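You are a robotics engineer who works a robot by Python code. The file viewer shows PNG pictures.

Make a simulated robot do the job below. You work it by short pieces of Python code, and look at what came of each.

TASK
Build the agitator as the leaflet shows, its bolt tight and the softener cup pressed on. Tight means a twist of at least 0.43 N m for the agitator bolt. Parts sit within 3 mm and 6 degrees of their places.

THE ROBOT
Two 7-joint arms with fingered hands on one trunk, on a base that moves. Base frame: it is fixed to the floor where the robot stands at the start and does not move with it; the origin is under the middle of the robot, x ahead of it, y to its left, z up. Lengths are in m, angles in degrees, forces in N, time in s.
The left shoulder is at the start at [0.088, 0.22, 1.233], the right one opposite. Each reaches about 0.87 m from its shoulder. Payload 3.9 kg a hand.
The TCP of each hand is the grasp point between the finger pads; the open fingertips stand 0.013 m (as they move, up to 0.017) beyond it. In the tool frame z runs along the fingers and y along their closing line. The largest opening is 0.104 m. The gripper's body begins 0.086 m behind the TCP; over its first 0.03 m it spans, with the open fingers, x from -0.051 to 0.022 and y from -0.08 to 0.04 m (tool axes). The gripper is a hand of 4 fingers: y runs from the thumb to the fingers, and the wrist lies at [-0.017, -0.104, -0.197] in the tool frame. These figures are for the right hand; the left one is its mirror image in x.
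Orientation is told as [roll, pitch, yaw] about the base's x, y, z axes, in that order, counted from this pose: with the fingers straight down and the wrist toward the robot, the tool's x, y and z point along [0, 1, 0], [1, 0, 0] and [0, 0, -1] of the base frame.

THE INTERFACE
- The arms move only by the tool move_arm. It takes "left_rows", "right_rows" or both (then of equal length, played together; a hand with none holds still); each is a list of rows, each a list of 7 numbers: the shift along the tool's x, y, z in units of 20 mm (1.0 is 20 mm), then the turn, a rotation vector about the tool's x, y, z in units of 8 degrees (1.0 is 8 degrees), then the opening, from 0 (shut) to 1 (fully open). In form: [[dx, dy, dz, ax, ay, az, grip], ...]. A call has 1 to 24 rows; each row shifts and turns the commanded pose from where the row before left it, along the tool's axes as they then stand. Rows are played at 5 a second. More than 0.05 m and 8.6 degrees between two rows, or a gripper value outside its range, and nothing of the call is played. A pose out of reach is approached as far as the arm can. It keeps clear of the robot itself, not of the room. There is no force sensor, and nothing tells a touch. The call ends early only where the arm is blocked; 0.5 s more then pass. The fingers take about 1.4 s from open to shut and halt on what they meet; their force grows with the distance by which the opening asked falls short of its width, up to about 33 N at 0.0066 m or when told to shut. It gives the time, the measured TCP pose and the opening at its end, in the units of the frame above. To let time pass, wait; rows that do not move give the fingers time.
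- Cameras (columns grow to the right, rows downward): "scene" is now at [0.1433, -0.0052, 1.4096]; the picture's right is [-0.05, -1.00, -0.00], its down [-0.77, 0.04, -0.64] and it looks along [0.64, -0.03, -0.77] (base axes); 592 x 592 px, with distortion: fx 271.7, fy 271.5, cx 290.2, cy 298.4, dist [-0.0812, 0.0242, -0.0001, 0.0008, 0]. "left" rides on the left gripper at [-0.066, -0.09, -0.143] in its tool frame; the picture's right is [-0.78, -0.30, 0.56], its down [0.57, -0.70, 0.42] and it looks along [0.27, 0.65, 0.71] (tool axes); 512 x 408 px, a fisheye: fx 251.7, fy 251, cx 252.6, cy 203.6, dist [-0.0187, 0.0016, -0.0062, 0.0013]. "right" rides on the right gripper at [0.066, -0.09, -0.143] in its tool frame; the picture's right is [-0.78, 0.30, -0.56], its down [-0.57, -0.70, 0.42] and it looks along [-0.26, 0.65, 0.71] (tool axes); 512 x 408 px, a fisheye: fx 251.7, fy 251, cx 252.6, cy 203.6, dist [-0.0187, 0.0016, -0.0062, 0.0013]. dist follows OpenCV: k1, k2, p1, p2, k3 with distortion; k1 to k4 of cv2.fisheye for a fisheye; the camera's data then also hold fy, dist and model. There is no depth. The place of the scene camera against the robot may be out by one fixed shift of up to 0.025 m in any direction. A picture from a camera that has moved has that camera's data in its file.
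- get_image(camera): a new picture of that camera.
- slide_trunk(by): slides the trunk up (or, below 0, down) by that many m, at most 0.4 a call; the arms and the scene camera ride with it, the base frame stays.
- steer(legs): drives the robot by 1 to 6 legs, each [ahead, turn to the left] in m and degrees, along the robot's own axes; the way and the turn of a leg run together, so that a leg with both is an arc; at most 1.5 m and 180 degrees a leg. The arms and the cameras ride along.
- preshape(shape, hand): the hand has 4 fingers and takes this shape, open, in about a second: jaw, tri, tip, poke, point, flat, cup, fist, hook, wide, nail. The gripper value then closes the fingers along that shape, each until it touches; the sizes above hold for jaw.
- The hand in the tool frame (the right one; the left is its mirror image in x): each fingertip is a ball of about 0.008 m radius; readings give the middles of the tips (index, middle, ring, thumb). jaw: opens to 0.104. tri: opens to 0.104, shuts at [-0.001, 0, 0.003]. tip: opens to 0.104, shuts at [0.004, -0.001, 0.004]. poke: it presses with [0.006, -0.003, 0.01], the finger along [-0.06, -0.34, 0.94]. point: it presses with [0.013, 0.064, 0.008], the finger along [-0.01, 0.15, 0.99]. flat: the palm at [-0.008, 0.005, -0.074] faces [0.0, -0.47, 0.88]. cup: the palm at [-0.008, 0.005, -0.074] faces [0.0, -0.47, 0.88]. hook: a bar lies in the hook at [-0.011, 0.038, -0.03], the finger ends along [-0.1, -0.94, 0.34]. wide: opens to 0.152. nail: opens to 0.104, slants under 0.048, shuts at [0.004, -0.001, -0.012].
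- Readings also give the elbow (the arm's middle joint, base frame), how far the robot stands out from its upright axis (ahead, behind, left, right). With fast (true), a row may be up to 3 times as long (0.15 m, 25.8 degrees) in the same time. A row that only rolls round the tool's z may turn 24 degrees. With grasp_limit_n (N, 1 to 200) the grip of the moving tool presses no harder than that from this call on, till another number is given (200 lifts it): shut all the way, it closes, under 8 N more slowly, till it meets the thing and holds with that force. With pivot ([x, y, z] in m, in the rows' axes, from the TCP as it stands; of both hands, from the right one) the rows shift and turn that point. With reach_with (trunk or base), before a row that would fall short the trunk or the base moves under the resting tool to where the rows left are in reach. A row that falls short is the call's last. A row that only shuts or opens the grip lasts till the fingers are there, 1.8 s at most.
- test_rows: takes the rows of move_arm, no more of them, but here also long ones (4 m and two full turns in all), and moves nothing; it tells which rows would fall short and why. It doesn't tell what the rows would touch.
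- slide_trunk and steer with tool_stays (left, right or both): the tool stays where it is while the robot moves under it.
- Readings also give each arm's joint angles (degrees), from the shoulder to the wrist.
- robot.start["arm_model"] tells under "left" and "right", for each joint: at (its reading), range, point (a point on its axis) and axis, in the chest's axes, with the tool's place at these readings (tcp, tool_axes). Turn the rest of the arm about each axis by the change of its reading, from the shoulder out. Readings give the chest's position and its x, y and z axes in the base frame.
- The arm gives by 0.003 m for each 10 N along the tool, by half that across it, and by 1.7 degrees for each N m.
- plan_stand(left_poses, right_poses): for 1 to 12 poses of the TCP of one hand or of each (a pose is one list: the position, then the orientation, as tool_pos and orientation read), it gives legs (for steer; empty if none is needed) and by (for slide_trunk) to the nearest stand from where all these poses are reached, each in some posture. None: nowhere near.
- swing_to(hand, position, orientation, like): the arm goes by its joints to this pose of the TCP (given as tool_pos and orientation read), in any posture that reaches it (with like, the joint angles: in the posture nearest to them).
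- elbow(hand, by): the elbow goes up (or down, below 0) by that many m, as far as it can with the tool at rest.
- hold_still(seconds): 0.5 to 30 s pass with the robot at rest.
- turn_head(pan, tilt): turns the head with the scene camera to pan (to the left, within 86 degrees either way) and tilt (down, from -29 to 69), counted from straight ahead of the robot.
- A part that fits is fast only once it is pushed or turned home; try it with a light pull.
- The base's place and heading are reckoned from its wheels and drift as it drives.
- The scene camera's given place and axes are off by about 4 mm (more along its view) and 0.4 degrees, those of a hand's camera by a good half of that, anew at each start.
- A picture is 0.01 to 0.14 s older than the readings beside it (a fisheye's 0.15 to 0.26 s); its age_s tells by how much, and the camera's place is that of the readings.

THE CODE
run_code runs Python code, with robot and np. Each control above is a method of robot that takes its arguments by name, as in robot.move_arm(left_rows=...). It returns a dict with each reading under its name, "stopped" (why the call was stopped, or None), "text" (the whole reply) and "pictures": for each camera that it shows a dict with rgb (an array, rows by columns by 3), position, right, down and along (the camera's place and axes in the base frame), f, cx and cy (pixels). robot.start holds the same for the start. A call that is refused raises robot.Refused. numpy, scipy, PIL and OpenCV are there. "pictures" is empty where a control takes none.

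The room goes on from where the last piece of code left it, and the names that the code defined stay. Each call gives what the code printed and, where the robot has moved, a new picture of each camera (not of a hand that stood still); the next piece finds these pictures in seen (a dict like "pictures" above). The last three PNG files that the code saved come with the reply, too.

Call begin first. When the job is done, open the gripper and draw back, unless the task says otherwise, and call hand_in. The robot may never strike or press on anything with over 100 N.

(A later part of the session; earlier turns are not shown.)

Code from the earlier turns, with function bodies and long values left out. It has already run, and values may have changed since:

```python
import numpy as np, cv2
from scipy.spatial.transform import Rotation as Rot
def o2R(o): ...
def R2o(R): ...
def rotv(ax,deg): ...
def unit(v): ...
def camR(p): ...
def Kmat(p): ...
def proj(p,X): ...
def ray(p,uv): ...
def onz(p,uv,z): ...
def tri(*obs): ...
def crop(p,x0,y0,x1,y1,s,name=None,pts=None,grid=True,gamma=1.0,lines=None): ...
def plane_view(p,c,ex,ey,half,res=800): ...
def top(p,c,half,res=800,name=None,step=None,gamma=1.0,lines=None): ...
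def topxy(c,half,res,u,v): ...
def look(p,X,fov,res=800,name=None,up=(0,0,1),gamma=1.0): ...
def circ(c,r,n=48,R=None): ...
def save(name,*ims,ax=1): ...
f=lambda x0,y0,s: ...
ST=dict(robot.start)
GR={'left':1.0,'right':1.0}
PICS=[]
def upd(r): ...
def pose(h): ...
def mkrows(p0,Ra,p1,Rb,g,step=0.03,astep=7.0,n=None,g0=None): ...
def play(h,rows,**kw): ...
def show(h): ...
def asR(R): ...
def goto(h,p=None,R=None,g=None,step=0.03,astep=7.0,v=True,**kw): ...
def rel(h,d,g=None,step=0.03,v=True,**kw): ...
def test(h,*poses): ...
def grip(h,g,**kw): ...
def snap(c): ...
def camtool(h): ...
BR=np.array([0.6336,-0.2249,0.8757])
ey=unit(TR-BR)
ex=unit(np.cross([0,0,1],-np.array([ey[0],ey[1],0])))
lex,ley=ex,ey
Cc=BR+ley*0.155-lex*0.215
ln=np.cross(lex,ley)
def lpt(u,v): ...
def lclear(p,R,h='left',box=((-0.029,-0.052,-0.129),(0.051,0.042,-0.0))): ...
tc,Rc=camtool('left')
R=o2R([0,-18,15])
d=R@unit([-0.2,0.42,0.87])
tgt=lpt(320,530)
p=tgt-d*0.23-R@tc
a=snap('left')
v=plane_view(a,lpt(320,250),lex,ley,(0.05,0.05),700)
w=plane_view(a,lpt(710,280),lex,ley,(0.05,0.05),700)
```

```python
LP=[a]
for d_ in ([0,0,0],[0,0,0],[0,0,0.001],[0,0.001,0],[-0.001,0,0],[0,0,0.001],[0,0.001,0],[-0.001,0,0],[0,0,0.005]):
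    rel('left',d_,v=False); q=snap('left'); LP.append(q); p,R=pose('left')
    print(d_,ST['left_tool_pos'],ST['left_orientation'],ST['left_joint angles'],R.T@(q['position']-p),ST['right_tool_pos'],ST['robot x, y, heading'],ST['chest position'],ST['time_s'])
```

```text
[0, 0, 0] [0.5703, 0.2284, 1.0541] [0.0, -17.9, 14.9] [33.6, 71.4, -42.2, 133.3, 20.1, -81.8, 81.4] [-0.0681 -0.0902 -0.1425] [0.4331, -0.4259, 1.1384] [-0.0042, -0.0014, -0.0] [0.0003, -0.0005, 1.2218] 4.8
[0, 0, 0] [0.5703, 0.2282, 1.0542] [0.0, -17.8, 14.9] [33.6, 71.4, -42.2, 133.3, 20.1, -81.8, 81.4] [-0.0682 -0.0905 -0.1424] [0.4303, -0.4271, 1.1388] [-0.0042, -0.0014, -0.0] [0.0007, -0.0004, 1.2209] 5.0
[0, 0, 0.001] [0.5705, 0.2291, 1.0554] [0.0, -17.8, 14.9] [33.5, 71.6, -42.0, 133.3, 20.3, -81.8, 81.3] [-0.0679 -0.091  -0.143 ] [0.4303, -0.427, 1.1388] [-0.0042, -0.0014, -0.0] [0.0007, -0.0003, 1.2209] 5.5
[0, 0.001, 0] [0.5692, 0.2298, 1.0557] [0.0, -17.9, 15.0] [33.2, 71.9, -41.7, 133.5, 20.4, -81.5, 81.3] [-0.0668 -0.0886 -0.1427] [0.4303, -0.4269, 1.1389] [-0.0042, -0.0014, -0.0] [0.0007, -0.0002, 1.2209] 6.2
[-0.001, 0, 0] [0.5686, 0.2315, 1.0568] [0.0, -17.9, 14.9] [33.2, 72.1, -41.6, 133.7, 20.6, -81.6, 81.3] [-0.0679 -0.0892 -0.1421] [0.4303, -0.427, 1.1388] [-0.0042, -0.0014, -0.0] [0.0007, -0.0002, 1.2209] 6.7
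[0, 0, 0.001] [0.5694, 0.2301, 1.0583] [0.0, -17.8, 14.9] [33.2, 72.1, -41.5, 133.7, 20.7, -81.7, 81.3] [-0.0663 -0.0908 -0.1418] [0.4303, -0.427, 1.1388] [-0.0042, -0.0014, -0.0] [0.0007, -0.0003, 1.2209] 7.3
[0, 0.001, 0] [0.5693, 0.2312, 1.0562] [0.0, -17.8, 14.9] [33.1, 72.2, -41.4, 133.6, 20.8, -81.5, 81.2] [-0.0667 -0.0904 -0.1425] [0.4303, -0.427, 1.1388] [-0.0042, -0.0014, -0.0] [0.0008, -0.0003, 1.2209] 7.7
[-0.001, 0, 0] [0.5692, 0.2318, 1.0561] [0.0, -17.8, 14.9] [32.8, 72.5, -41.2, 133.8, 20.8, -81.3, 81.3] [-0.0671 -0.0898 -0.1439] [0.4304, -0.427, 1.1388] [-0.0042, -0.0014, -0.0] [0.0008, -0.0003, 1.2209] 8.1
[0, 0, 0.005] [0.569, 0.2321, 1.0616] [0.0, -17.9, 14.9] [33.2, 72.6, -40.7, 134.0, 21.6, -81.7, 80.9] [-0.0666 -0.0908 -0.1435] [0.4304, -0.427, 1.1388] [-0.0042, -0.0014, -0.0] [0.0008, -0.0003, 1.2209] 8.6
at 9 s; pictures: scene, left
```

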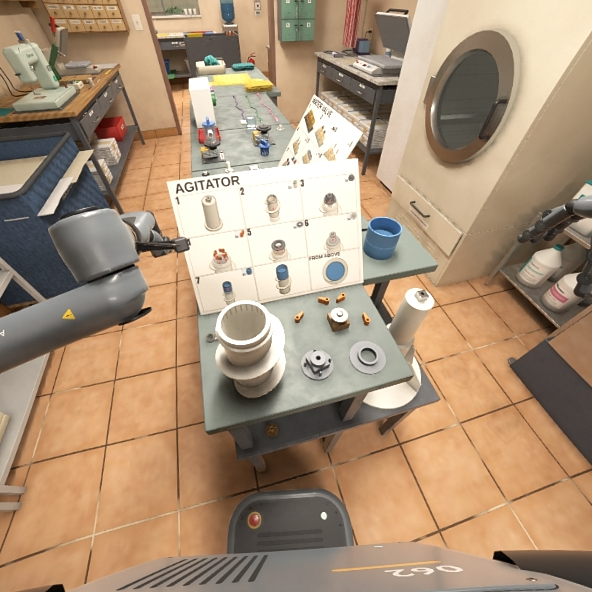

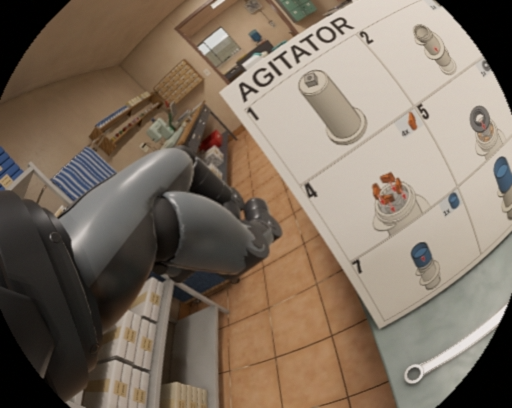

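```python
for q in LP: print(q['position'],q['along'],q['age_s'])
def stack(ims):
    ref=cv2.cvtColor(ims[0],cv2.COLOR_RGB2GRAY).astype(np.float32); acc=[]
    for im in ims:
        W=np.eye(2,3,dtype=np.float32)
        cc,W=cv2.findTransformECC(ref,cv2.cvtColor(im,cv2.COLOR_RGB2GRAY).astype(np.float32),W,cv2.MOTION_TRANSLATION,(3,100,1e-6))
        print(np.round(W[:,2],1),end=' ')
        acc.append(cv2.warpAffine(im,W,im.shape[1::-1],flags=cv2.INTER_CUBIC|cv2.WARP_INVERSE_MAP,borderMode=cv2.BORDER_REPLICATE).astype(np.float32))
    return np.mean(acc,0)
def deconv(m,sig,it=30):
    m=m.astype(np.float32)+1; e=m.copy()
    for i in range(it):
        e*=cv2.GaussianBlur(m/cv2.GaussianBlur(e,(0,0),sig),(0,0),sig)
    return np.clip(e-1,0,255).astype(np.uint8)
m=stack([plane_view(q,lpt(320,530),lex,ley,(0.025,0.025),500) for q in LP])
save('a.png',cv2.resize(m.astype(np.uint8),None,fx=1.5,fy=1.5),cv2.resize(deconv(m,9,60),None,fx=1.5,fy=1.5))
```

```text
[0.4625 0.129  1.1635] [ 0.7411  0.4711 -0.4782] 0.203
[0.4625 0.1292 1.162 ] [ 0.74    0.4712 -0.48  ] 0.201
[0.4625 0.1289 1.1621] [ 0.74    0.4713 -0.48  ] 0.193
[0.462  0.13   1.1637] [ 0.7405  0.4702 -0.4802] 0.191
[0.4627 0.1321 1.1643] [ 0.7391  0.4719 -0.4808] 0.205
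[0.4618 0.1328 1.1646] [ 0.7392  0.4709 -0.4815] 0.219
[0.461  0.1326 1.1655] [ 0.7399  0.4708 -0.4805] 0.216
[0.4612 0.1334 1.1642] [ 0.7387  0.472  -0.4812] 0.214
[0.4613 0.1337 1.1657] [ 0.7395  0.4713 -0.4807] 0.213
[0.46   0.1342 1.1702] [ 0.7399  0.4711 -0.4801] 0.21
[-0.  0.] [ 3.1 27.2] [11.9 26.4] [ 2.5 17.9] [-3.7 20.3] [-2.3 20.9] [ 0.5 17.8] [-13.3  33.9] [-2.6 21.3] [ 6.4 -3.8]
at 9 s; pictures: a.png
```

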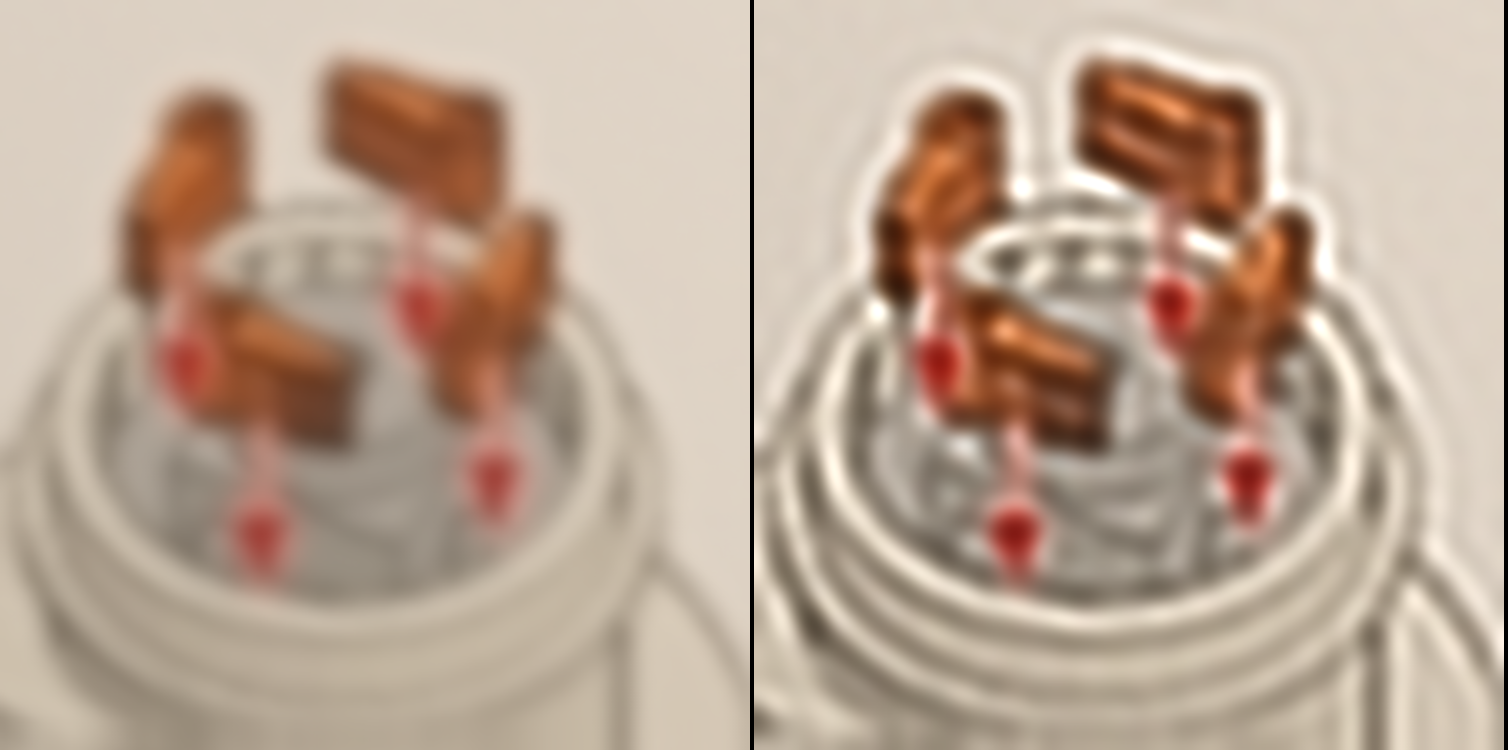

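```python
goto('left',[0.50,0.26,1.15],[0,0,0])
upd(robot.preshape(shape='jaw',hand='left')); GR['left']=1.0
def still(t=0.5): upd(robot.hold_still(seconds=t))
poses=[([0.50,-0.25,1.05],[0,0,0]),([0.50,-0.20,0.99],[0,0,0]),([0.48,-0.14,0.99],[0,0,40]),([0.47,-0.12,1.0],[20,0,40]),([0.46,-0.22,1.0],[0,15,20]),([0.5,-0.28,1.0],[0,0,-30])]
test('right',*poses)
```

```text
left pos [0.4984, 0.2588, 1.1484] ori [0.0, -0.3, 0.1] gap 0.0 q [27.7, 93.7, -8.9, 137.6, 75.6, -76.9, 57.4] elb [0.1389, 0.5043, 1.2578] t 10.0
   err mm [-1.6 -1.2 -1.6] deg 0.32
every row is in reach
right fingertips at the last pose, as now bent (base frame): [[0.558, -0.298, 0.997], [0.548, -0.318, 0.996], [0.535, -0.338, 1.0], [0.449, -0.249, 0.999]]
at 11 s; pictures: scene, left
```

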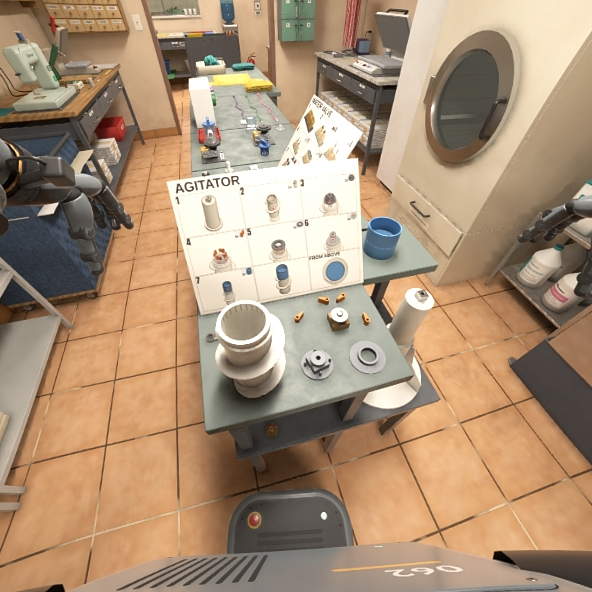

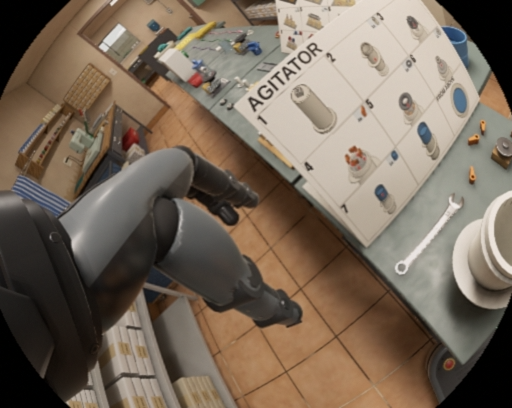

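```python
CAL={'right':[],'left':[]}
for p,o in poses:
    goto('right',p,o); still(); CAL['right'].append(snap('right'))
save('a.png',*[q['rgb'] for q in CAL['right'][:3]]); save('b.png',*[q['rgb'] for q in CAL['right'][3:]])
```

```text
right pos [0.5034, -0.2492, 1.0499] ori [-0.2, 0.1, -0.1] gap 0.1038 q [14.7, 61.1, -10.8, 138.0, 44.5, -90.2, 49.1] elb [0.1579, -0.4704, 1.0892] t 13.1
   err mm [ 3.4  0.8 -0.1] deg 0.24
right pos [0.4987, -0.1999, 0.9888] ori [-0.2, 0.0, -0.1] gap 0.1038 q [15.6, 56.5, -26.4, 137.2, 30.4, -87.0, 55.5] elb [0.1623, -0.4539, 1.0686] t 15.0
   err mm [-1.3  0.1 -1.2] deg 0.22
right pos [0.4808, -0.1397, 0.991] ori [0.0, 0.1, 40.2] gap 0.1038 q [18.6, 59.2, -24.8, 137.0, 54.4, -72.5, 19.9] elb [0.1734, -0.4609, 1.0848] t 17.6
   err mm [0.8 0.3 1. ] deg 0.22
right pos [0.4692, -0.1205, 1.0012] ori [20.3, -0.1, 40.3] gap 0.1038 q [17.3, 55.3, -17.0, 131.0, 75.2, -71.8, 18.4] elb [0.175, -0.4506, 1.0702] t 19.5
   err mm [-0.8 -0.5  1.2] deg 0.44
right pos [0.4603, -0.2189, 0.9982] ori [-0.2, 14.8, 19.3] gap 0.1038 q [19.1, 67.6, -19.5, 136.4, 62.1, -86.9, 36.5] elb [0.1667, -0.4815, 1.1213] t 22.0
   err mm [ 0.3  1.1 -1.8] deg 0.71
right pos [0.4988, -0.2797, 1.0017] ori [0.1, 0.1, -30.0] gap 0.1038 q [15.5, 65.2, -23.9, 136.1, 31.0, -97.1, 80.5] elb [0.1576, -0.4725, 1.1047] t 25.0
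   err mm [-1.2  0.3  1.7] deg 0.14
at 26 s; pictures: scene, right, left, a.png, b.png
```

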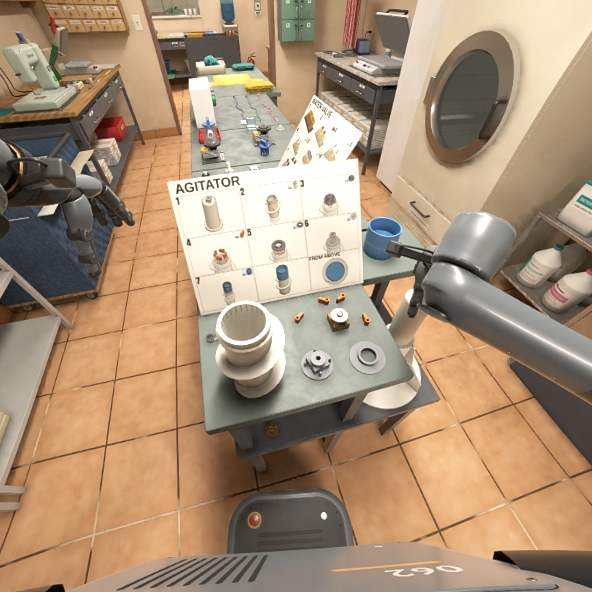

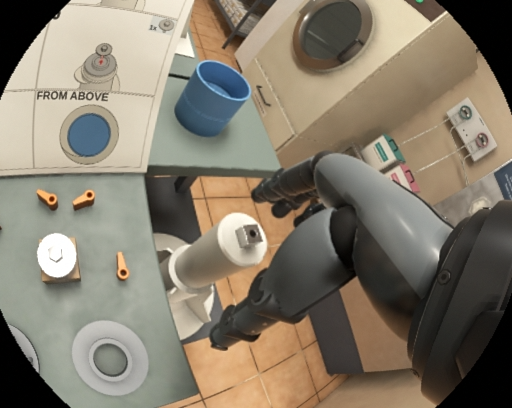

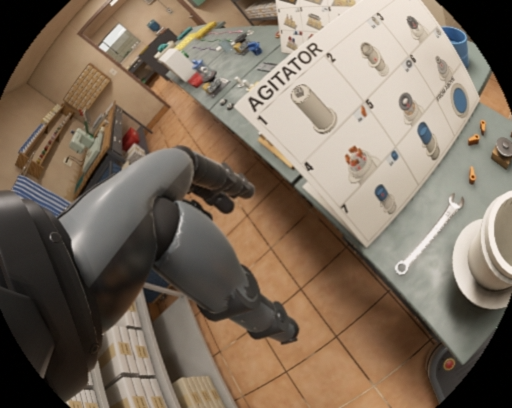

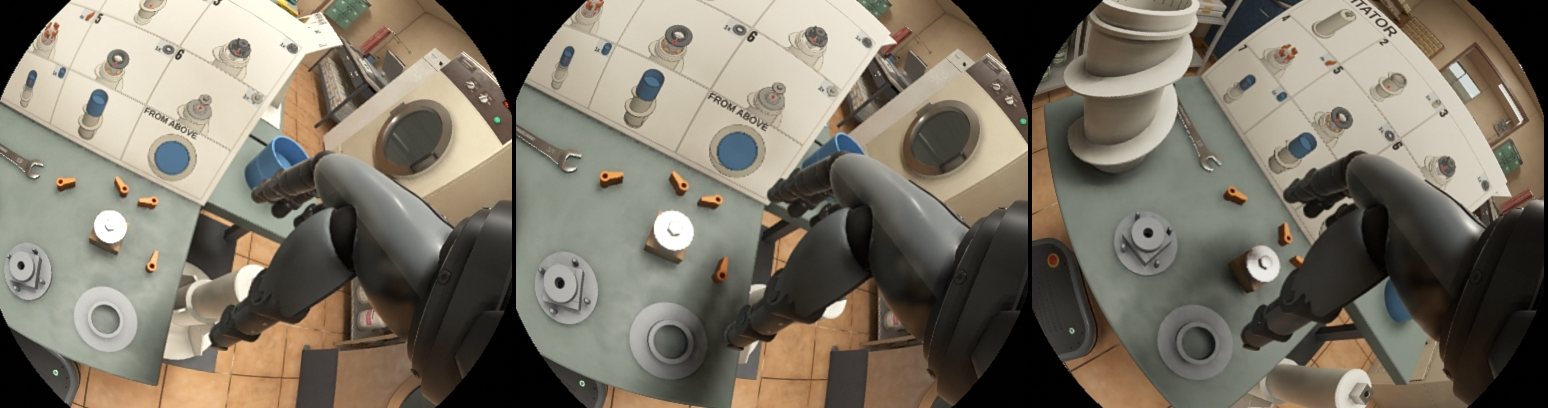

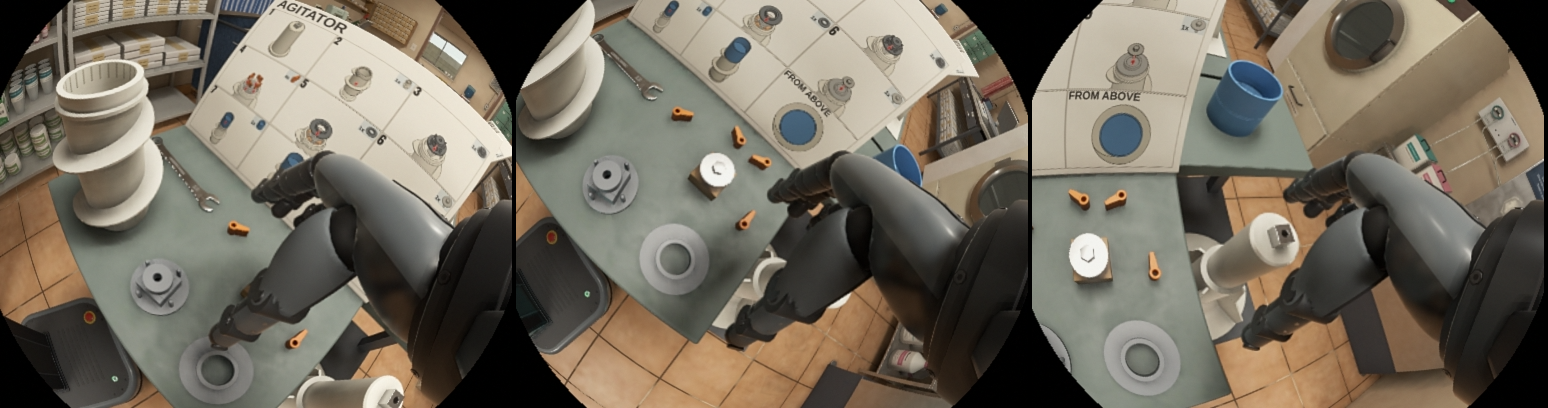

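```python
C=CAL['right']
save('a.png',*[look(q,[0.41,-0.08,0.88],24,520,up=(1,0,0.3)) for q in (C[1],C[2],C[4])])
save('b.png',*[look(q,[0.51,-0.135,0.895],20,520,up=(1,0,0.3)) for q in (C[1],C[2],C[5])])
save('c.png',look(C[5],[0.505,-0.2,0.882],10,400,up=(1,0,0.3)),look(C[1],[0.52,-0.045,0.882],10,400,up=(1,0,0.3)),look(C[5],[0.578,-0.135,0.882],18,700,up=(1,0,0.3)))
```

```text
at 26 s; pictures: a.png, b.png, c.png
```

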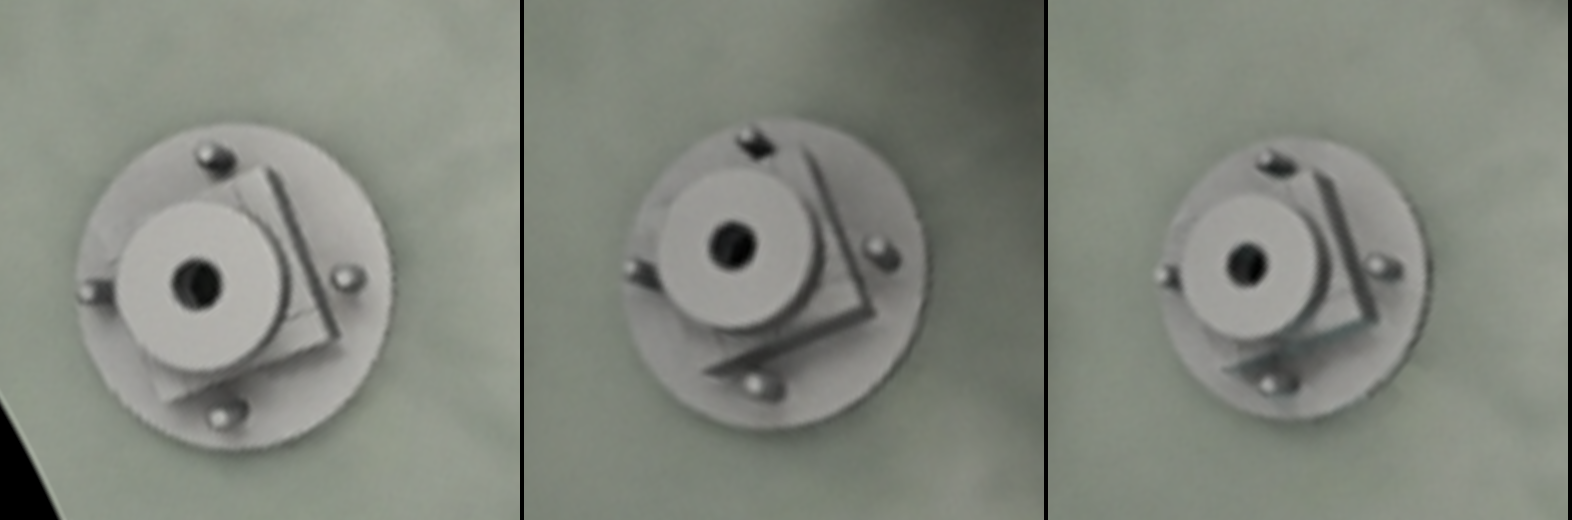

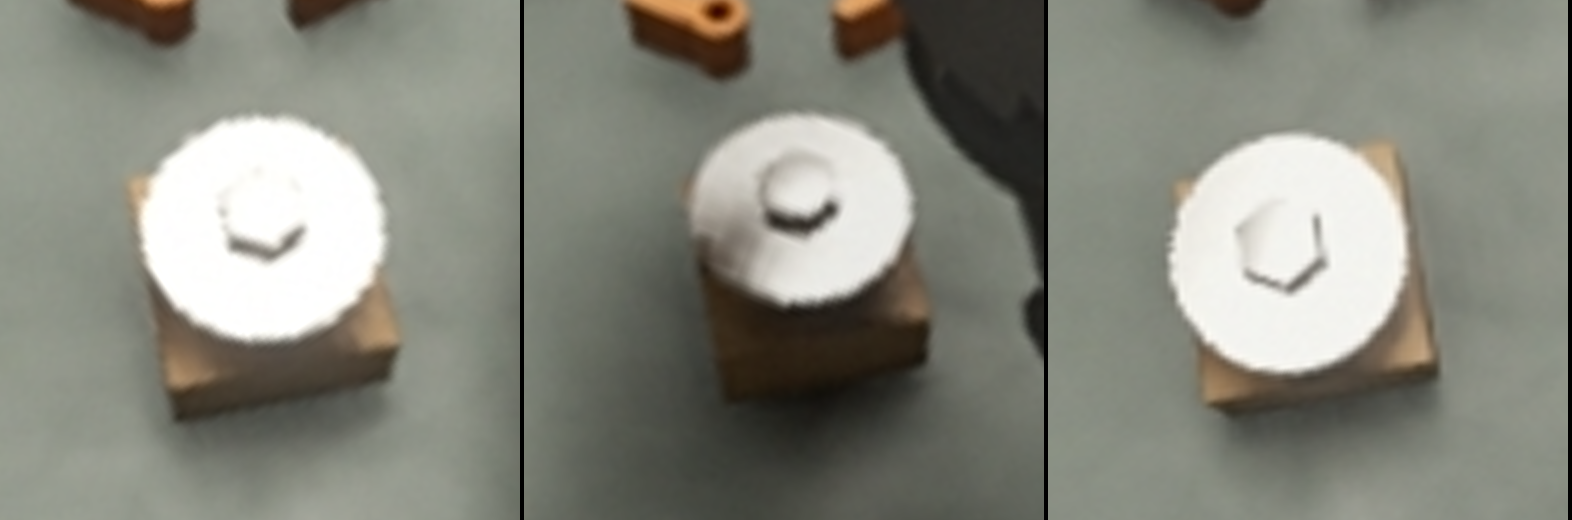

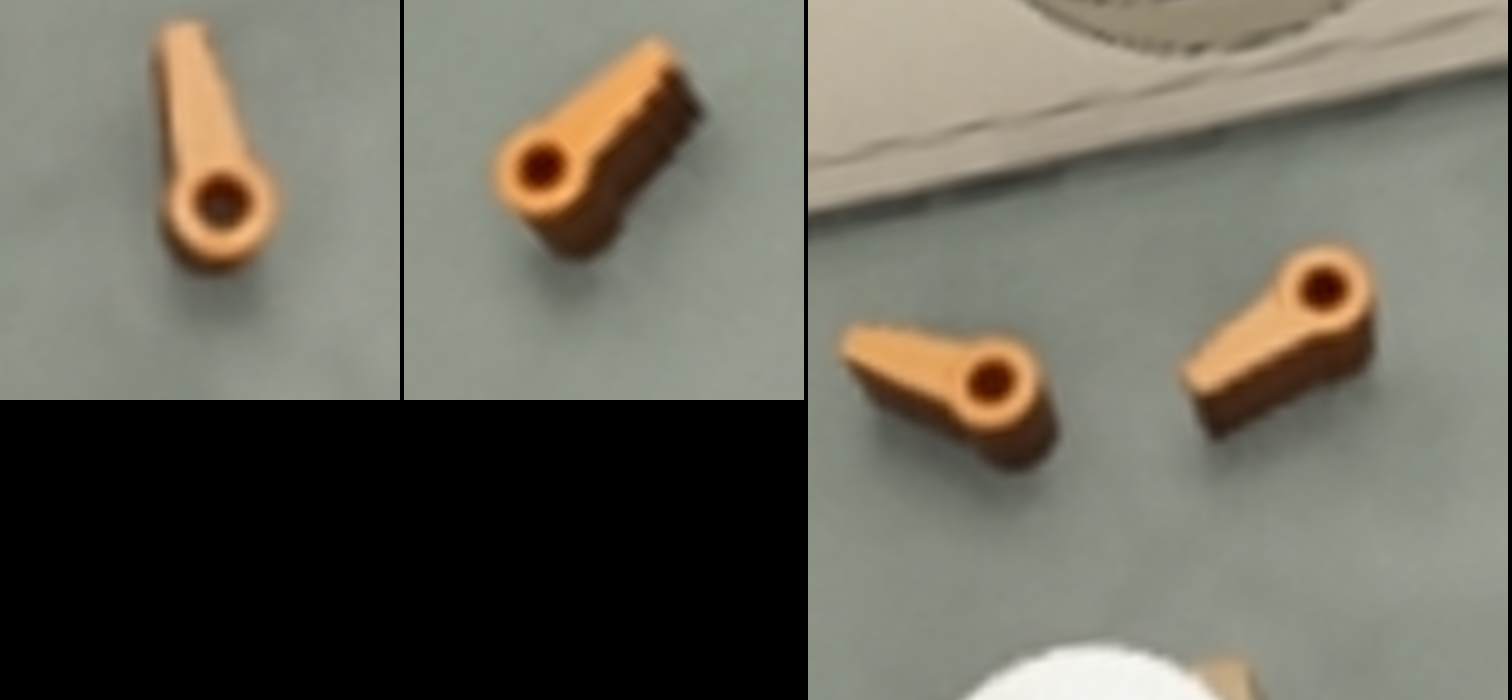

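```python
TZ=0.87
OBS={'auger':(np.array([0.397,0.057]),0.072,0.87,1.05),'post':(np.array([0.549,-0.341]),0.04,0.5,0.925),'cup':(np.array([0.769,-0.303]),0.05,0.87,0.96),'bolt':(np.array([0.511,-0.136]),0.025,0.87,0.912)}
def handpts(h,p,R):
    s=1 if h=='right' else -1; S=[]
    for x in(-0.04,0.015):
        for y in(-0.062,0.065):
            for z in(0.003,-0.04,-0.08): S.append([x*s,y,z,0.012])
    S+=[[-0.015*s,-0.03,-0.11,0.05],[-0.017*s,-0.07,-0.155,0.05],[-0.017*s,-0.104,-0.197,0.07],[0.066*s,-0.09,-0.143,0.035],[0,0,0.003,0.01]]
    S=np.array(S); return p+S[:,:3]@R.T,S[:,3]
def clear(h,p,R,skip=()):
    X,r=handpts(h,np.array(p,float),asR(R)); out={}
    for k,(c,rad,z0,z1) in OBS.items():
        if k in skip: continue
        dr=np.hypot(*(X[:,:2]-c).T)-rad; dz=X[:,2]-z1
        out[k]=(np.where((dr>0)&(dz>0),np.hypot(dr,dz),np.maximum(dr,dz))-r).min()
    q=(X-BR)@np.array([lex,ley,ln]).T
    dd=np.stack([np.maximum(0,np.maximum(q[:,0],-0.425-q[:,0])),np.maximum(0,q[:,1]-0.31),np.maximum(q[:,2],0)],1)
    out['leaflet']=(np.linalg.norm(dd,axis=1)-r).min(); out['table']=(X[:,2]-r-TZ).min()
    k=min(out,key=out.get); return k,round(float(out[k]),3)
def pathclear(h,poses,skip=()):
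    p0,Ra=pose(h); res=[]
    for p,R in poses:
        p=np.array(p,float); R=asR(R); rv=Rot.from_matrix(Ra.T@R).as_rotvec()
        res.append(min([clear(h,p0+(p-p0)*t,Ra@Rot.from_rotvec(rv*t).as_matrix(),skip) for t in np.linspace(0,1,11)],key=lambda a:a[1])); p0,Ra=p,R
    return res
pr=[([0.54,-0.27,1.0],[0,-25,-10]),([0.53,-0.22,1.0],[-20,-15,10]),([0.52,-0.16,1.02],[0,-30,30]),([0.47,-0.12,1.02],[0,-10,65]),([0.48,-0.2,1.03],[25,-10,10]),([0.46,-0.26,1.02],[10,20,0]),([0.52,-0.36,1.03],[0,0,0])]
print(pathclear('right',pr)); test('right',*pr)
pl=[([0.52,0.22,1.13],[0,-25,10]),([0.53,0.15,1.13],[-20,0,0]),([0.52,0.12,1.13],[0,0,-40]),([0.52,0.12,1.13],[20,-10,-20]),([0.5,0.15,1.13],[0,15,-10]),([0.51,0.08,1.13],[0,0,25])]
print(pathclear('left',pl)); test('left',*pl)
```

```text
[('post', 0.05), ('post', 0.05), ('bolt', 0.069), ('auger', 0.058), ('auger', 0.058), ('post', 0.053), ('post', 0.053)]
every row is in reach
right fingertips at the last pose, as now bent (base frame): [[0.577, -0.349, 1.025], [0.578, -0.372, 1.024], [0.578, -0.396, 1.028], [0.458, -0.361, 1.028]]
[('leaflet', 0.085), ('leaflet', 0.057), ('leaflet', 0.057), ('auger', 0.053), ('auger', 0.053), ('auger', 0.065)]
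every row is in reach
left fingertips at the last pose, as now bent (base frame): [[0.57, 0.095, 1.128], [0.561, 0.116, 1.127], [0.551, 0.138, 1.13], [0.457, 0.055, 1.131]]
at 28 s; pictures: scene
```

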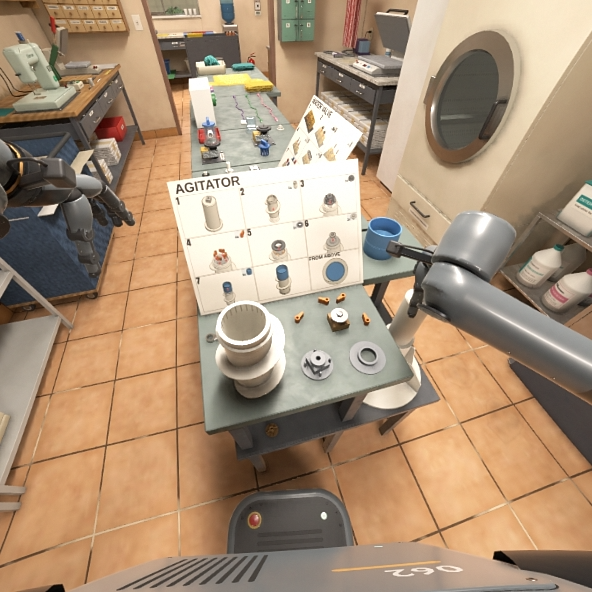

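```python
for p,o in pr:
    goto('right',p,o,v=False); still(); CAL['right'].append(snap('right'))
show('right')
for p,o in pl:
    goto('left',p,o,v=False); still(); CAL['left'].append(snap('left'))
goto('left',[0.50,0.24,1.14],[0,0,0]); still(); CAL['left'].append(snap('left'))
SC=[snap('scene')]
save('a.png',*[q['rgb'] for q in CAL['right'][6:10]]); save('b.png',*[q['rgb'] for q in CAL['right'][10:]+CAL['left'][:1]]); save('c.png',*[q['rgb'] for q in CAL['left'][1:5]])
print(pose('right'),ST['chest position'])
```

```text
right pos [0.5198, -0.3584, 1.0314] ori [0.0, 0.2, 0.0] gap 0.1038 q [38.0, 111.2, -50.8, 131.3, 66.7, -40.8, 54.2] elb [0.0976, -0.4958, 1.3211] t 47.1
left pos [0.4971, 0.2406, 1.1423] ori [0.0, 0.0, 0.3] gap 0.0942 q [49.4, 100.8, -34.1, 140.3, 76.3, -69.8, 63.2] elb [0.1392, 0.4962, 1.3042] t 64.0
   err mm [-2.9  0.6  2.3] deg 0.3
(array([ 0.5202, -0.3573,  1.0308]), array([[ 0.0018,  1.    , -0.0035],
       [ 1.    , -0.0017,  0.0018],
       [ 0.0017, -0.0035, -1.    ]])) [0.0005, -0.0003, 1.2251]
at 65 s; pictures: scene, right, left
```

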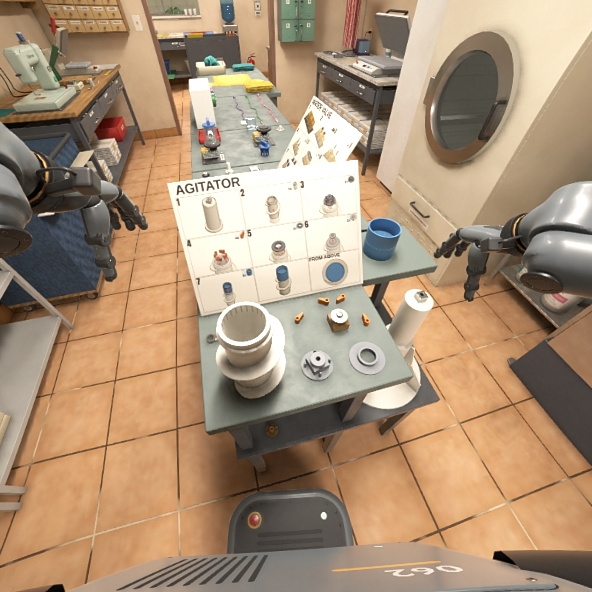

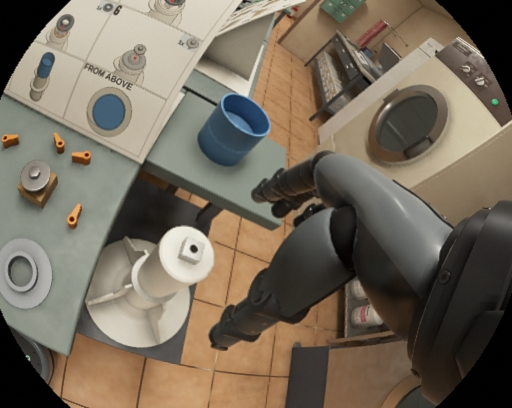

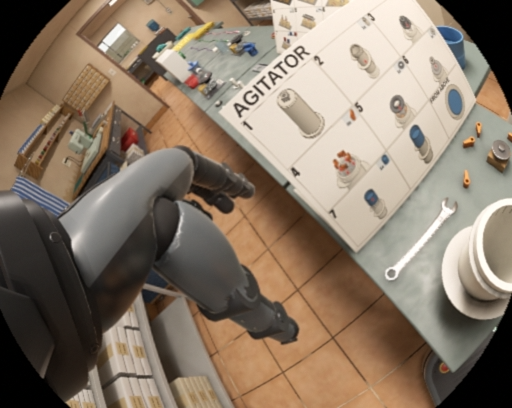

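```python
lib3 = r'''
from scipy.optimize import least_squares
from scipy.sparse import lil_matrix
def setcam(q,pos,R):
    c=dict(q); c['position']=np.array(pos); c['right'],c['down'],c['along']=R[:,0],R[:,1],R[:,2]; return c
def gray(q):
    if 'g' not in q: q['g']=cv2.cvtColor(np.ascontiguousarray(q['rgb']),cv2.COLOR_RGB2GRAY).astype(np.float32)
    return q['g']
_HM=np.zeros((408,512),np.uint8)
cv2.fillPoly(_HM,[np.array([[245,188],[300,158],[325,145],[365,155],[455,215],[470,200],[512,195],[512,408],[420,408],[405,335],[355,285],[300,325],[220,358],[203,340],[215,315],[262,268],[285,232],[262,222]])],1)
_yy,_xx=np.mgrid[:408,:512]; _HM[np.hypot(_xx-252.6,_yy-203.6)>268]=1
MASK={'right':_HM,'left':np.maximum(cv2.dilate(np.roll(_HM[:,::-1],-6,1),np.ones((9,9))),(np.hypot(_xx-252.6,_yy-203.6)>268).astype(np.uint8))}
def patch(q,X,ex,ey,px,n):
    a=(np.arange(2*n+1)-n)*px; A,B=np.meshgrid(a,-a)
    W=np.array(X)+A[...,None]*ex+B[...,None]*ey
    uv=proj(q,W.reshape(-1,3)).reshape(2*n+1,2*n+1,2).astype(np.float32)
    return cv2.remap(gray(q),uv[...,0],uv[...,1],cv2.INTER_CUBIC),uv
def okuv(q,uv):
    H,W=q['rgb'].shape[:2]; u=uv.reshape(-1,2)
    if u[:,0].min()<1 or u[:,1].min()<1 or u[:,0].max()>W-2 or u[:,1].max()>H-2: return False
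    if q['cam'] in MASK and MASK[q['cam']][u[:,1].astype(int),u[:,0].astype(int)].any(): return False
    return True
def resol(q,m):
    d=m['X']-q['position']; L=np.linalg.norm(d); cs=-(d/L)@np.cross(m['ex'],m['ey'])
    if cs<0.25 or (d/L)@q['along']<0.4: return None
    return L/q['f']/np.sqrt(cs)
def match(q,m,sr,thr=0.85):
    r=resol(q,m)
    if r is None or r>m['px']*m['n']/3.5: return None
    n=m['n']; s=max(2,int(np.ceil(sr*np.linalg.norm(m['X']-q['position'])/m['px'])))
    I,uv=patch(q,m['X'],m['ex'],m['ey'],m['px'],n+s)
    if not okuv(q,uv[s:-s:2,s:-s:2]): return None
    T=m['T']; sg=0.7*np.sqrt(max(r*r-m['r']**2,0))/m['px']
    if sg>0.3: T=cv2.GaussianBlur(T,(0,0),sg)
    T=T[4:-4,4:-4]
    c=cv2.matchTemplate(I,T,cv2.TM_CCOEFF_NORMED); j,i=np.unravel_index(c.argmax(),c.shape)
    if c[j,i]<thr or i in(0,2*s) or j in(0,2*s): return None
    w=c[j-1:j+2,i-1:i+2].astype(float)
    g=np.array([w[1,2]-w[1,0],w[2,1]-w[0,1]])/2; hxy=(w[2,2]+w[0,0]-w[0,2]-w[2,0])/4
    H=np.array([[w[1,2]+w[1,0]-2*w[1,1],hxy],[hxy,w[2,1]+w[0,1]-2*w[1,1]]])
    ev=np.linalg.eigvalsh(-H)
    if ev[0]<=0 or ev[0]<0.08*ev[1]: return None
    d=-np.linalg.solve(H,g)
    if abs(d).max()>1: return None
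    return proj(q,m['X']+(i-s+d[0])*m['px']*m['ex']-(j-s+d[1])*m['px']*m['ey'])
def settempl(m,q):
    m['T']=patch(q,m['X'],m['ex'],m['ey'],m['px'],m['n']+4)[0]; m['r']=resol(q,m)
'''
open('lib3.py','w').write(lib3); exec(lib3)
for c in('left','right','scene'): robot.start['pictures'][c]['cam']=c
Q=CAL['right']+CAL['left']+LP[-1:]+SC
for q in Q: gray(q)
CUR=[dict(q) for q in Q]
def detect(c,ex,ey,half,px,n,kind,mind,cams,qual=0.03):
    out=[]
    for k in cams:
        q=CUR[k]; res=int(2*half[0]/px)
        v=cv2.cvtColor(plane_view(q,c,ex,ey,half,res),cv2.COLOR_RGB2GRAY); H,W=v.shape
        pts=cv2.goodFeaturesToTrack(cv2.GaussianBlur(v,(0,0),1.5),300,0.002,n*0.8,blockSize=n)
        if pts is None: continue
        for u,w in pts[:,0]:
            X=np.array(c)+(u-(W-1)/2)*px*ex-(w-(H-1)/2)*px*ey
            m=dict(X=X,ex=ex,ey=ey,px=px,n=n,kind=kind,ref=k); r=resol(q,m)
            if r is None or r>px*n/6: continue
            I,uv=patch(q,X,ex,ey,px,n)
            if not okuv(q,uv[::2,::2]) or I.std()<4: continue
            m['r']=r; m['uv']=proj(q,X); out.append(m)
    out.sort(key=lambda m:m['r']); keep=[]
    for m in out:
        if all(np.linalg.norm(m['X']-k['X'])>mind for k in keep): keep.append(m)
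    return keep
LM=detect(lpt(715,470),lex,ley,(0.195,0.135),0.0007,18,'leaf',0.014,range(len(Q)-1))
X_=np.array([1.,0,0]);Y_=np.array([0,1.,0])
FL=detect([0.6,0,0],-Y_,X_,(1.3,0.9),0.004,14,'floor',0.08,range(len(Q)))
print(len(LM),len(FL))
PT=[dict(X=np.array(x),ex=-Y_,ey=X_,px=0.0004,n=n,kind='part',ref=k) for x,n,k in [([0.5212,-0.0395,0.8844],15,1),([0.5746,-0.1164,0.884],15,5),([0.5843,-0.1603,0.886],15,5),([0.505,-0.2036,0.886],15,5),([0.4102,-0.0796,0.895],22,1),([0.5494,-0.3415,0.9231],20,5)]]
save('a.png',*[cv2.resize(plane_view(CUR[m['ref']],m['X'],m['ex'],m['ey'],0.02,100),None,fx=2.5,fy=2.5) for m in PT])
```

```text
144 368
at 65 s; pictures: a.png
```

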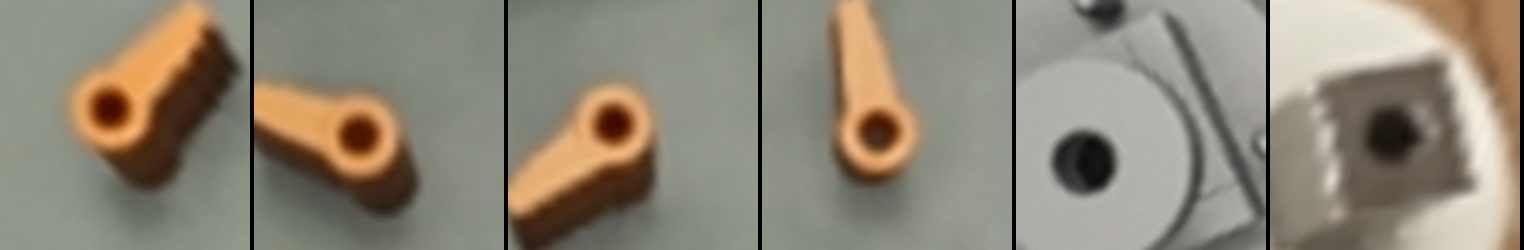

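```python
for m,(u,v) in zip(PT,[(111,107),(358-254,134),(614-508,124),(878-762,133),(1085-1016,162),(1392-1270,134)]):
    m['X']=m['X']+(u-124.5)*0.00016*m['ex']-(v-124.5)*0.00016*m['ey']; m['uv']=proj(CUR[m['ref']],m['X'])
ALL=LM+FL+PT
def tcp_of(q): h=q['cam']; return np.array(q['st'][h+'_tool_pos']),o2R(q['st'][h+'_orientation'])
NOM={}
for h in('left','right'):
    qs=[q for q in PICS if q['cam']==h]
    t=np.array([tcp_of(q)[1].T@(q['position']-tcp_of(q)[0]) for q in qs]); Rs=Rot.from_matrix([tcp_of(q)[1].T@camR(q) for q in qs])
    NOM[h]=(t.mean(0),Rs.mean().as_matrix()); print(h,t.mean(0),t.std(0),np.degrees((Rs.mean().inv()*Rs).as_rotvec()).std(0))
def tool_est(q):
    h=q['cam']; p,R=tcp_of(q); t,Rc=NOM[h]
    R2=camR(q)@Rc.T; Rm=Rot.from_matrix([R,R2]).mean().as_matrix()
    return (p+q['position']-Rm@t)/2,Rm
EXT={'left':np.zeros(6),'right':np.zeros(6)}; INT={c:np.zeros(5) for c in('left','right','scene')}
DP=np.zeros((len(Q),6)); PL=np.zeros(3)
def rv2R(v): return cv2.Rodrigues(np.array(v,float))[0]
def mount(h,e=None):
    e=EXT[h] if e is None else e; t,Rc=NOM[h]; return t+e[:3],rv2R(e[3:])@Rc
def withint(c,q,it):
    c['f']=q['f']*(1+it[0]); c['fy']=q['fy']*(1+it[0]+it[4]); c['cx']=q['cx']+it[1]; c['cy']=q['cy']+it[2]; d=q['dist'].copy(); d[0]+=it[3]; c['dist']=d; return c
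TE=[tool_est(q) if q['cam']!='scene' else None for q in Q]
def build(k,dp,e,it):
    q=Q[k]
    if q['cam']=='scene': return withint(setcam(q,q['position']+dp[:3],rv2R(dp[3:])@camR(q)),q,it)
    p,R=TE[k]; p=p+dp[:3]; R=rv2R(dp[3:])@R; t,Rc=mount(q['cam'],e)
    return withint(setcam(q,p+R@t,R@Rc),q,it)
def allmatch(sr,thr):
    O=[]
    for i,m in enumerate(ALL):
        q=CUR[m['ref']]; d=ray(q,m['uv']); 
        if m['kind']=='leaf': m['ex'],m['ey']=lex,ley
        m['X']=q['position']+d*((m['X']-q['position'])@d); settempl(m,q)
        if m['r'] is None: continue
        o=[(i,m['ref'],m['uv'])]
        for k,c in enumerate(CUR):
            if k==m['ref']: continue
            uv=match(c,m,sr*(2 if c['cam']=='scene' and sr>0.02 else 1),thr)
            if uv is not None: o.append((i,k,uv))
        if len(o)>=3: O+=o
    return O
def ba(O,iters=6,fint=False,hub=0.4):
    global DP,PL,lex,ley,ln,BR
    ids=sorted({o[0] for o in O}); ix={i:j for j,i in enumerate(ids)}; X=np.array([ALL[i]['X'] for i in ids]); nq=len(Q)
    o0=6*nq; oe={'left':o0,'right':o0+6}; oi={'left':o0+12,'right':o0+17,'scene':o0+22}; op=o0+27; ox=op+4; N=ox+3*len(ids)
    byk={k:([ix[o[0]] for o in O if o[1]==k],np.array([o[2] for o in O if o[1]==k])) for k in range(nq)}
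    pl=np.zeros(4); pl[3]=FZ[0]
    for it in range(iters):
        H=np.zeros((N,N)); g=np.zeros(N); res={}
        for k in range(nq):
            js,uv=byk[k]; h=Q[k]['cam']
            if js:
                v=np.r_[DP[k],EXT.get(h,np.zeros(6)),INT[h]]; F=lambda v:proj(build(k,v[:6],v[6:12],v[12:]),X[js])
                r=F(v)-uv; res[k]=r; c=build(k,v[:6],v[6:12],v[12:])
                Jc=np.stack([(F(v+np.eye(17)[a]*1e-6)-r-uv)/1e-6 for a in range(17)],2)
                Jx=np.stack([(proj(c,X[js]+np.eye(3)[a]*1e-6)-r-uv)/1e-6 for a in range(3)],2)
                ci=np.r_[6*k+np.arange(6),oe.get(h,o0)+np.arange(6),oi[h]+np.arange(5)]
                w=1/0.3**2/(1+(np.linalg.norm(r,axis=1)/hub)**2)
                for n_,j in enumerate(js):
                    ii=np.r_[ci,ox+3*j+np.arange(3)]; J=np.c_[Jc[n_],Jx[n_]]
                    H[np.ix_(ii,ii)]+=w[n_]*J.T@J; g[ii]+=w[n_]*J.T@r[n_]
            s=np.r_[[0.03]*3,[0.02]*3] if h=='scene' else np.r_[[0.0006]*3,[0.001]*3]
            ii=6*k+np.arange(6); H[ii,ii]+=1/s**2; g[ii]+=DP[k]/s**2
        for h in oe:
            s=np.r_[[0.003]*3,[0.006]*3]; ii=oe[h]+np.arange(6); H[ii,ii]+=1/s**2; g[ii]+=EXT[h]/s**2
        for h in oi:
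            s=np.array([0.01,2,2,0.01,0.003])*(1 if fint else 1e-4); ii=oi[h]+np.arange(5); H[ii,ii]+=1/s**2; g[ii]+=INT[h]/s**2
        for i in ids:
            j=ix[i]; kd=ALL[i]['kind']; xi=ox+3*j+np.arange(3); H[xi,xi]+=1
            if kd=='leaf':
                d=X[j]-BR; r=d@ln-pl[0]-pl[1]*(d@lex)-pl[2]*(d@ley); ii=np.r_[op+np.arange(3),xi]; J=np.r_[-1,-(d@lex),-(d@ley),ln-pl[1]*lex-pl[2]*ley]; w=1/0.0001**2
            elif kd=='floor': r=X[j,2]-pl[3]; ii=np.r_[op+3,xi]; J=np.array([-1,0,0,1.]); w=1/0.001**2
            else: continue
            H[np.ix_(ii,ii)]+=w*np.outer(J,J); g[ii]+=w*J*r
        H[op+3,op+3]+=1/0.003**2; g[op+3]+=pl[3]/0.003**2
        d=-np.linalg.solve(H,g); DP+=d[:o0].reshape(-1,6); X+=d[ox:].reshape(-1,3); pl+=d[op:ox]
        for h in oe: EXT[h]+=d[oe[h]:oe[h]+6]
        for h in oi: INT[h]+=d[oi[h]:oi[h]+5]
    for i in ids: ALL[i]['X']=X[ix[i]]; ALL[i]['used']=True
    BR=BR+pl[0]*ln; ln=unit(ln-pl[1]*lex-pl[2]*ley); lex=unit(np.cross([0,0,1],ln)); ley=np.cross(ln,lex); FZ[0]=pl[3]
    for k in range(nq): CUR[k]=build(k,DP[k],EXT.get(Q[k]['cam']),INT[Q[k]['cam']])
    sd=np.sqrt(np.diag(np.linalg.inv(H)))
    print('obs',len(O),'pts',len(ids),'median res',[ (len(res[k]),round(float(np.median(np.linalg.norm(res[k],axis=1))),2)) for k in res])
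    for h in oe: print(h,'dt mm',EXT[h][:3]*1000,'+-',sd[oe[h]:oe[h]+3]*1000,'drot deg',np.degrees(EXT[h][3:]))
    print('floor',FZ,'pose dev mm',DP[:-1,:3].std(0)*1000,'deg',np.degrees(DP[:-1,3:].std(0)),'scene',DP[-1]); 
    if fint: print(INT)
FZ=[0.0]
import time; t0=time.time()
O=allmatch(0.03,0.85); print(len(O),time.time()-t0); ba(O,8,hub=1.5); print(time.time()-t0)
```

```text
left [-0.0672 -0.0902 -0.1428] [0.0007 0.001  0.0008] [0.0585 0.0602 0.0531]
right [ 0.0669 -0.091  -0.143 ] [0.0006 0.0009 0.0009] [0.0931 0.0584 0.0851]
2110 12.407031059265137
obs 2110 pts 192 median res [(95, 0.08), (88, 0.07), (91, 0.08), (91, 0.08), (88, 0.07), (43, 0.1), (68, 0.07), (74, 0.1), (104, 0.08), (50, 0.07), (119, 0.06), (79, 0.08), (56, 0.06), (104, 0.06), (128, 0.07), (99, 0.1), (118, 0.08), (118, 0.07), (123, 0.1), (136, 0.06), (75, 0.09), (163, 0.11)]
left dt mm [-0.2432 -2.2271 -0.4311] +- [0.4856 0.4255 0.5494] drot deg [ 0.1053 -0.1094  0.2043]
right dt mm [ 1.6798  1.6583 -0.692 ] +- [0.3657 0.3565 0.4958] drot deg [-0.3342  0.1212  0.0401]
floor [np.float64(0.00356920894873351)] pose dev mm [0.3332 0.5296 0.8372] deg [0.0437 0.0487 0.0394] scene [ 0.0129 -0.0013 -0.0036  0.0005 -0.0034  0.0016]
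14.644391775131226
at 65 s; pictures: none, as the robot has not moved
```

```python
for m in ALL: m['used']=False
O=allmatch(0.012,0.88); ba(O,6,hub=0.3)
O=allmatch(0.012,0.88); ba(O,6,hub=0.25,fint=True)
print([(m['kind'],m['X'],m['used']) for m in PT]); print(BR,lex,ley)
print(np.round(DP[:,:3]*1000,1).T)
print(sum(m['used'] for m in FL),sum(m['used'] for m in LM))
```

```text
obs 2085 pts 180 median res [(94, 0.06), (88, 0.07), (91, 0.06), (92, 0.08), (89, 0.07), (36, 0.05), (66, 0.05), (77, 0.08), (103, 0.06), (50, 0.06), (120, 0.05), (77, 0.07), (56, 0.04), (103, 0.06), (126, 0.07), (95, 0.09), (116, 0.06), (115, 0.06), (121, 0.08), (133, 0.05), (80, 0.07), (157, 0.08)]
left dt mm [-0.3291 -2.158  -0.4015] +- [0.4912 0.429  0.5522] drot deg [ 0.1027 -0.1036  0.2221]
right dt mm [ 1.6367  1.6391 -0.6784] +- [0.3702 0.3595 0.501 ] drot deg [-0.3424  0.1405  0.0479]
floor [np.float64(0.0015149109710393706)] pose dev mm [0.3431 0.4997 0.8362] deg [0.0381 0.0303 0.0338] scene [ 0.013  -0.0014 -0.0036  0.0008 -0.0033  0.0015]
obs 2082 pts 180 median res [(94, 0.05), (87, 0.06), (91, 0.05), (92, 0.06), (89, 0.07), (35, 0.05), (66, 0.05), (77, 0.07), (102, 0.05), (50, 0.06), (120, 0.05), (77, 0.06), (56, 0.04), (103, 0.05), (126, 0.06), (95, 0.09), (116, 0.06), (115, 0.06), (121, 0.06), (133, 0.05), (80, 0.06), (157, 0.08)]
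left dt mm [-0.2739 -2.0956 -0.171 ] +- [0.5341 0.4592 0.6022] drot deg [ 0.1489 -0.1378  0.2613]
right dt mm [ 1.6325  1.6507 -0.4153] +- [0.3958 0.3925 0.5352] drot deg [-0.2552  0.0514  0.1407]
floor [np.float64(-0.00010529585700004833)] pose dev mm [0.3509 0.4751 0.8161] deg [0.0372 0.0294 0.0346] scene [ 0.0133 -0.0011 -0.0044  0.0011 -0.0035  0.0017]
{'left': array([-0.0001,  0.3432,  0.1435,  0.    , -0.0006]), 'right': array([-0.0004,  0.0699,  0.7734, -0.0004, -0.0002]), 'scene': array([-0.0008, -0.2012,  0.1689, -0.0008, -0.0002])}
[('part', array([ 0.5223, -0.0408,  0.8968]), True), ('part', array([ 0.5723, -0.116 ,  0.8967]), True), ('part', array([ 0.5843, -0.1582,  0.8966]), True), ('part', array([ 0.5059, -0.2015,  0.8969]), True), ('part', array([ 0.4078, -0.0744,  0.914 ]), True), ('part', array([ 0.5488, -0.3362,  0.9319]), True)]
[ 0.6286 -0.226   0.8786] [ 0.2036 -0.9791  0.    ] [0.4881 0.1015 0.8669]
[[-0.7  0.2 -0.3  0.4 -0.1 -0.4  0.3 -0.1  0.2 -0.1  0.4  0.1 -0.1  0.6  0.5  0.1 -0.2 -0.  -0.8  0.   0.1 13.3]
 [ 0.8 -0.5  0.2  0.4 -0.5 -0.5  0.6  0.6 -0.3 -0.1 -0.2 -0.3  0.6  0.7 -0.  -0.7 -0.5 -0.2 -0.7  0.3  0.1 -1.1]
 [-0.   0.2 -0.2 -0.4  0.3  0.1 -0.1  1.   0.1 -0.9 -0.1 -0.2  0.2  0.4 -0.5  0.1  0.7  1.   1.   0.3 -2.9 -4.4]]
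47 127
at 65 s; pictures: none, as the robot has not moved
```

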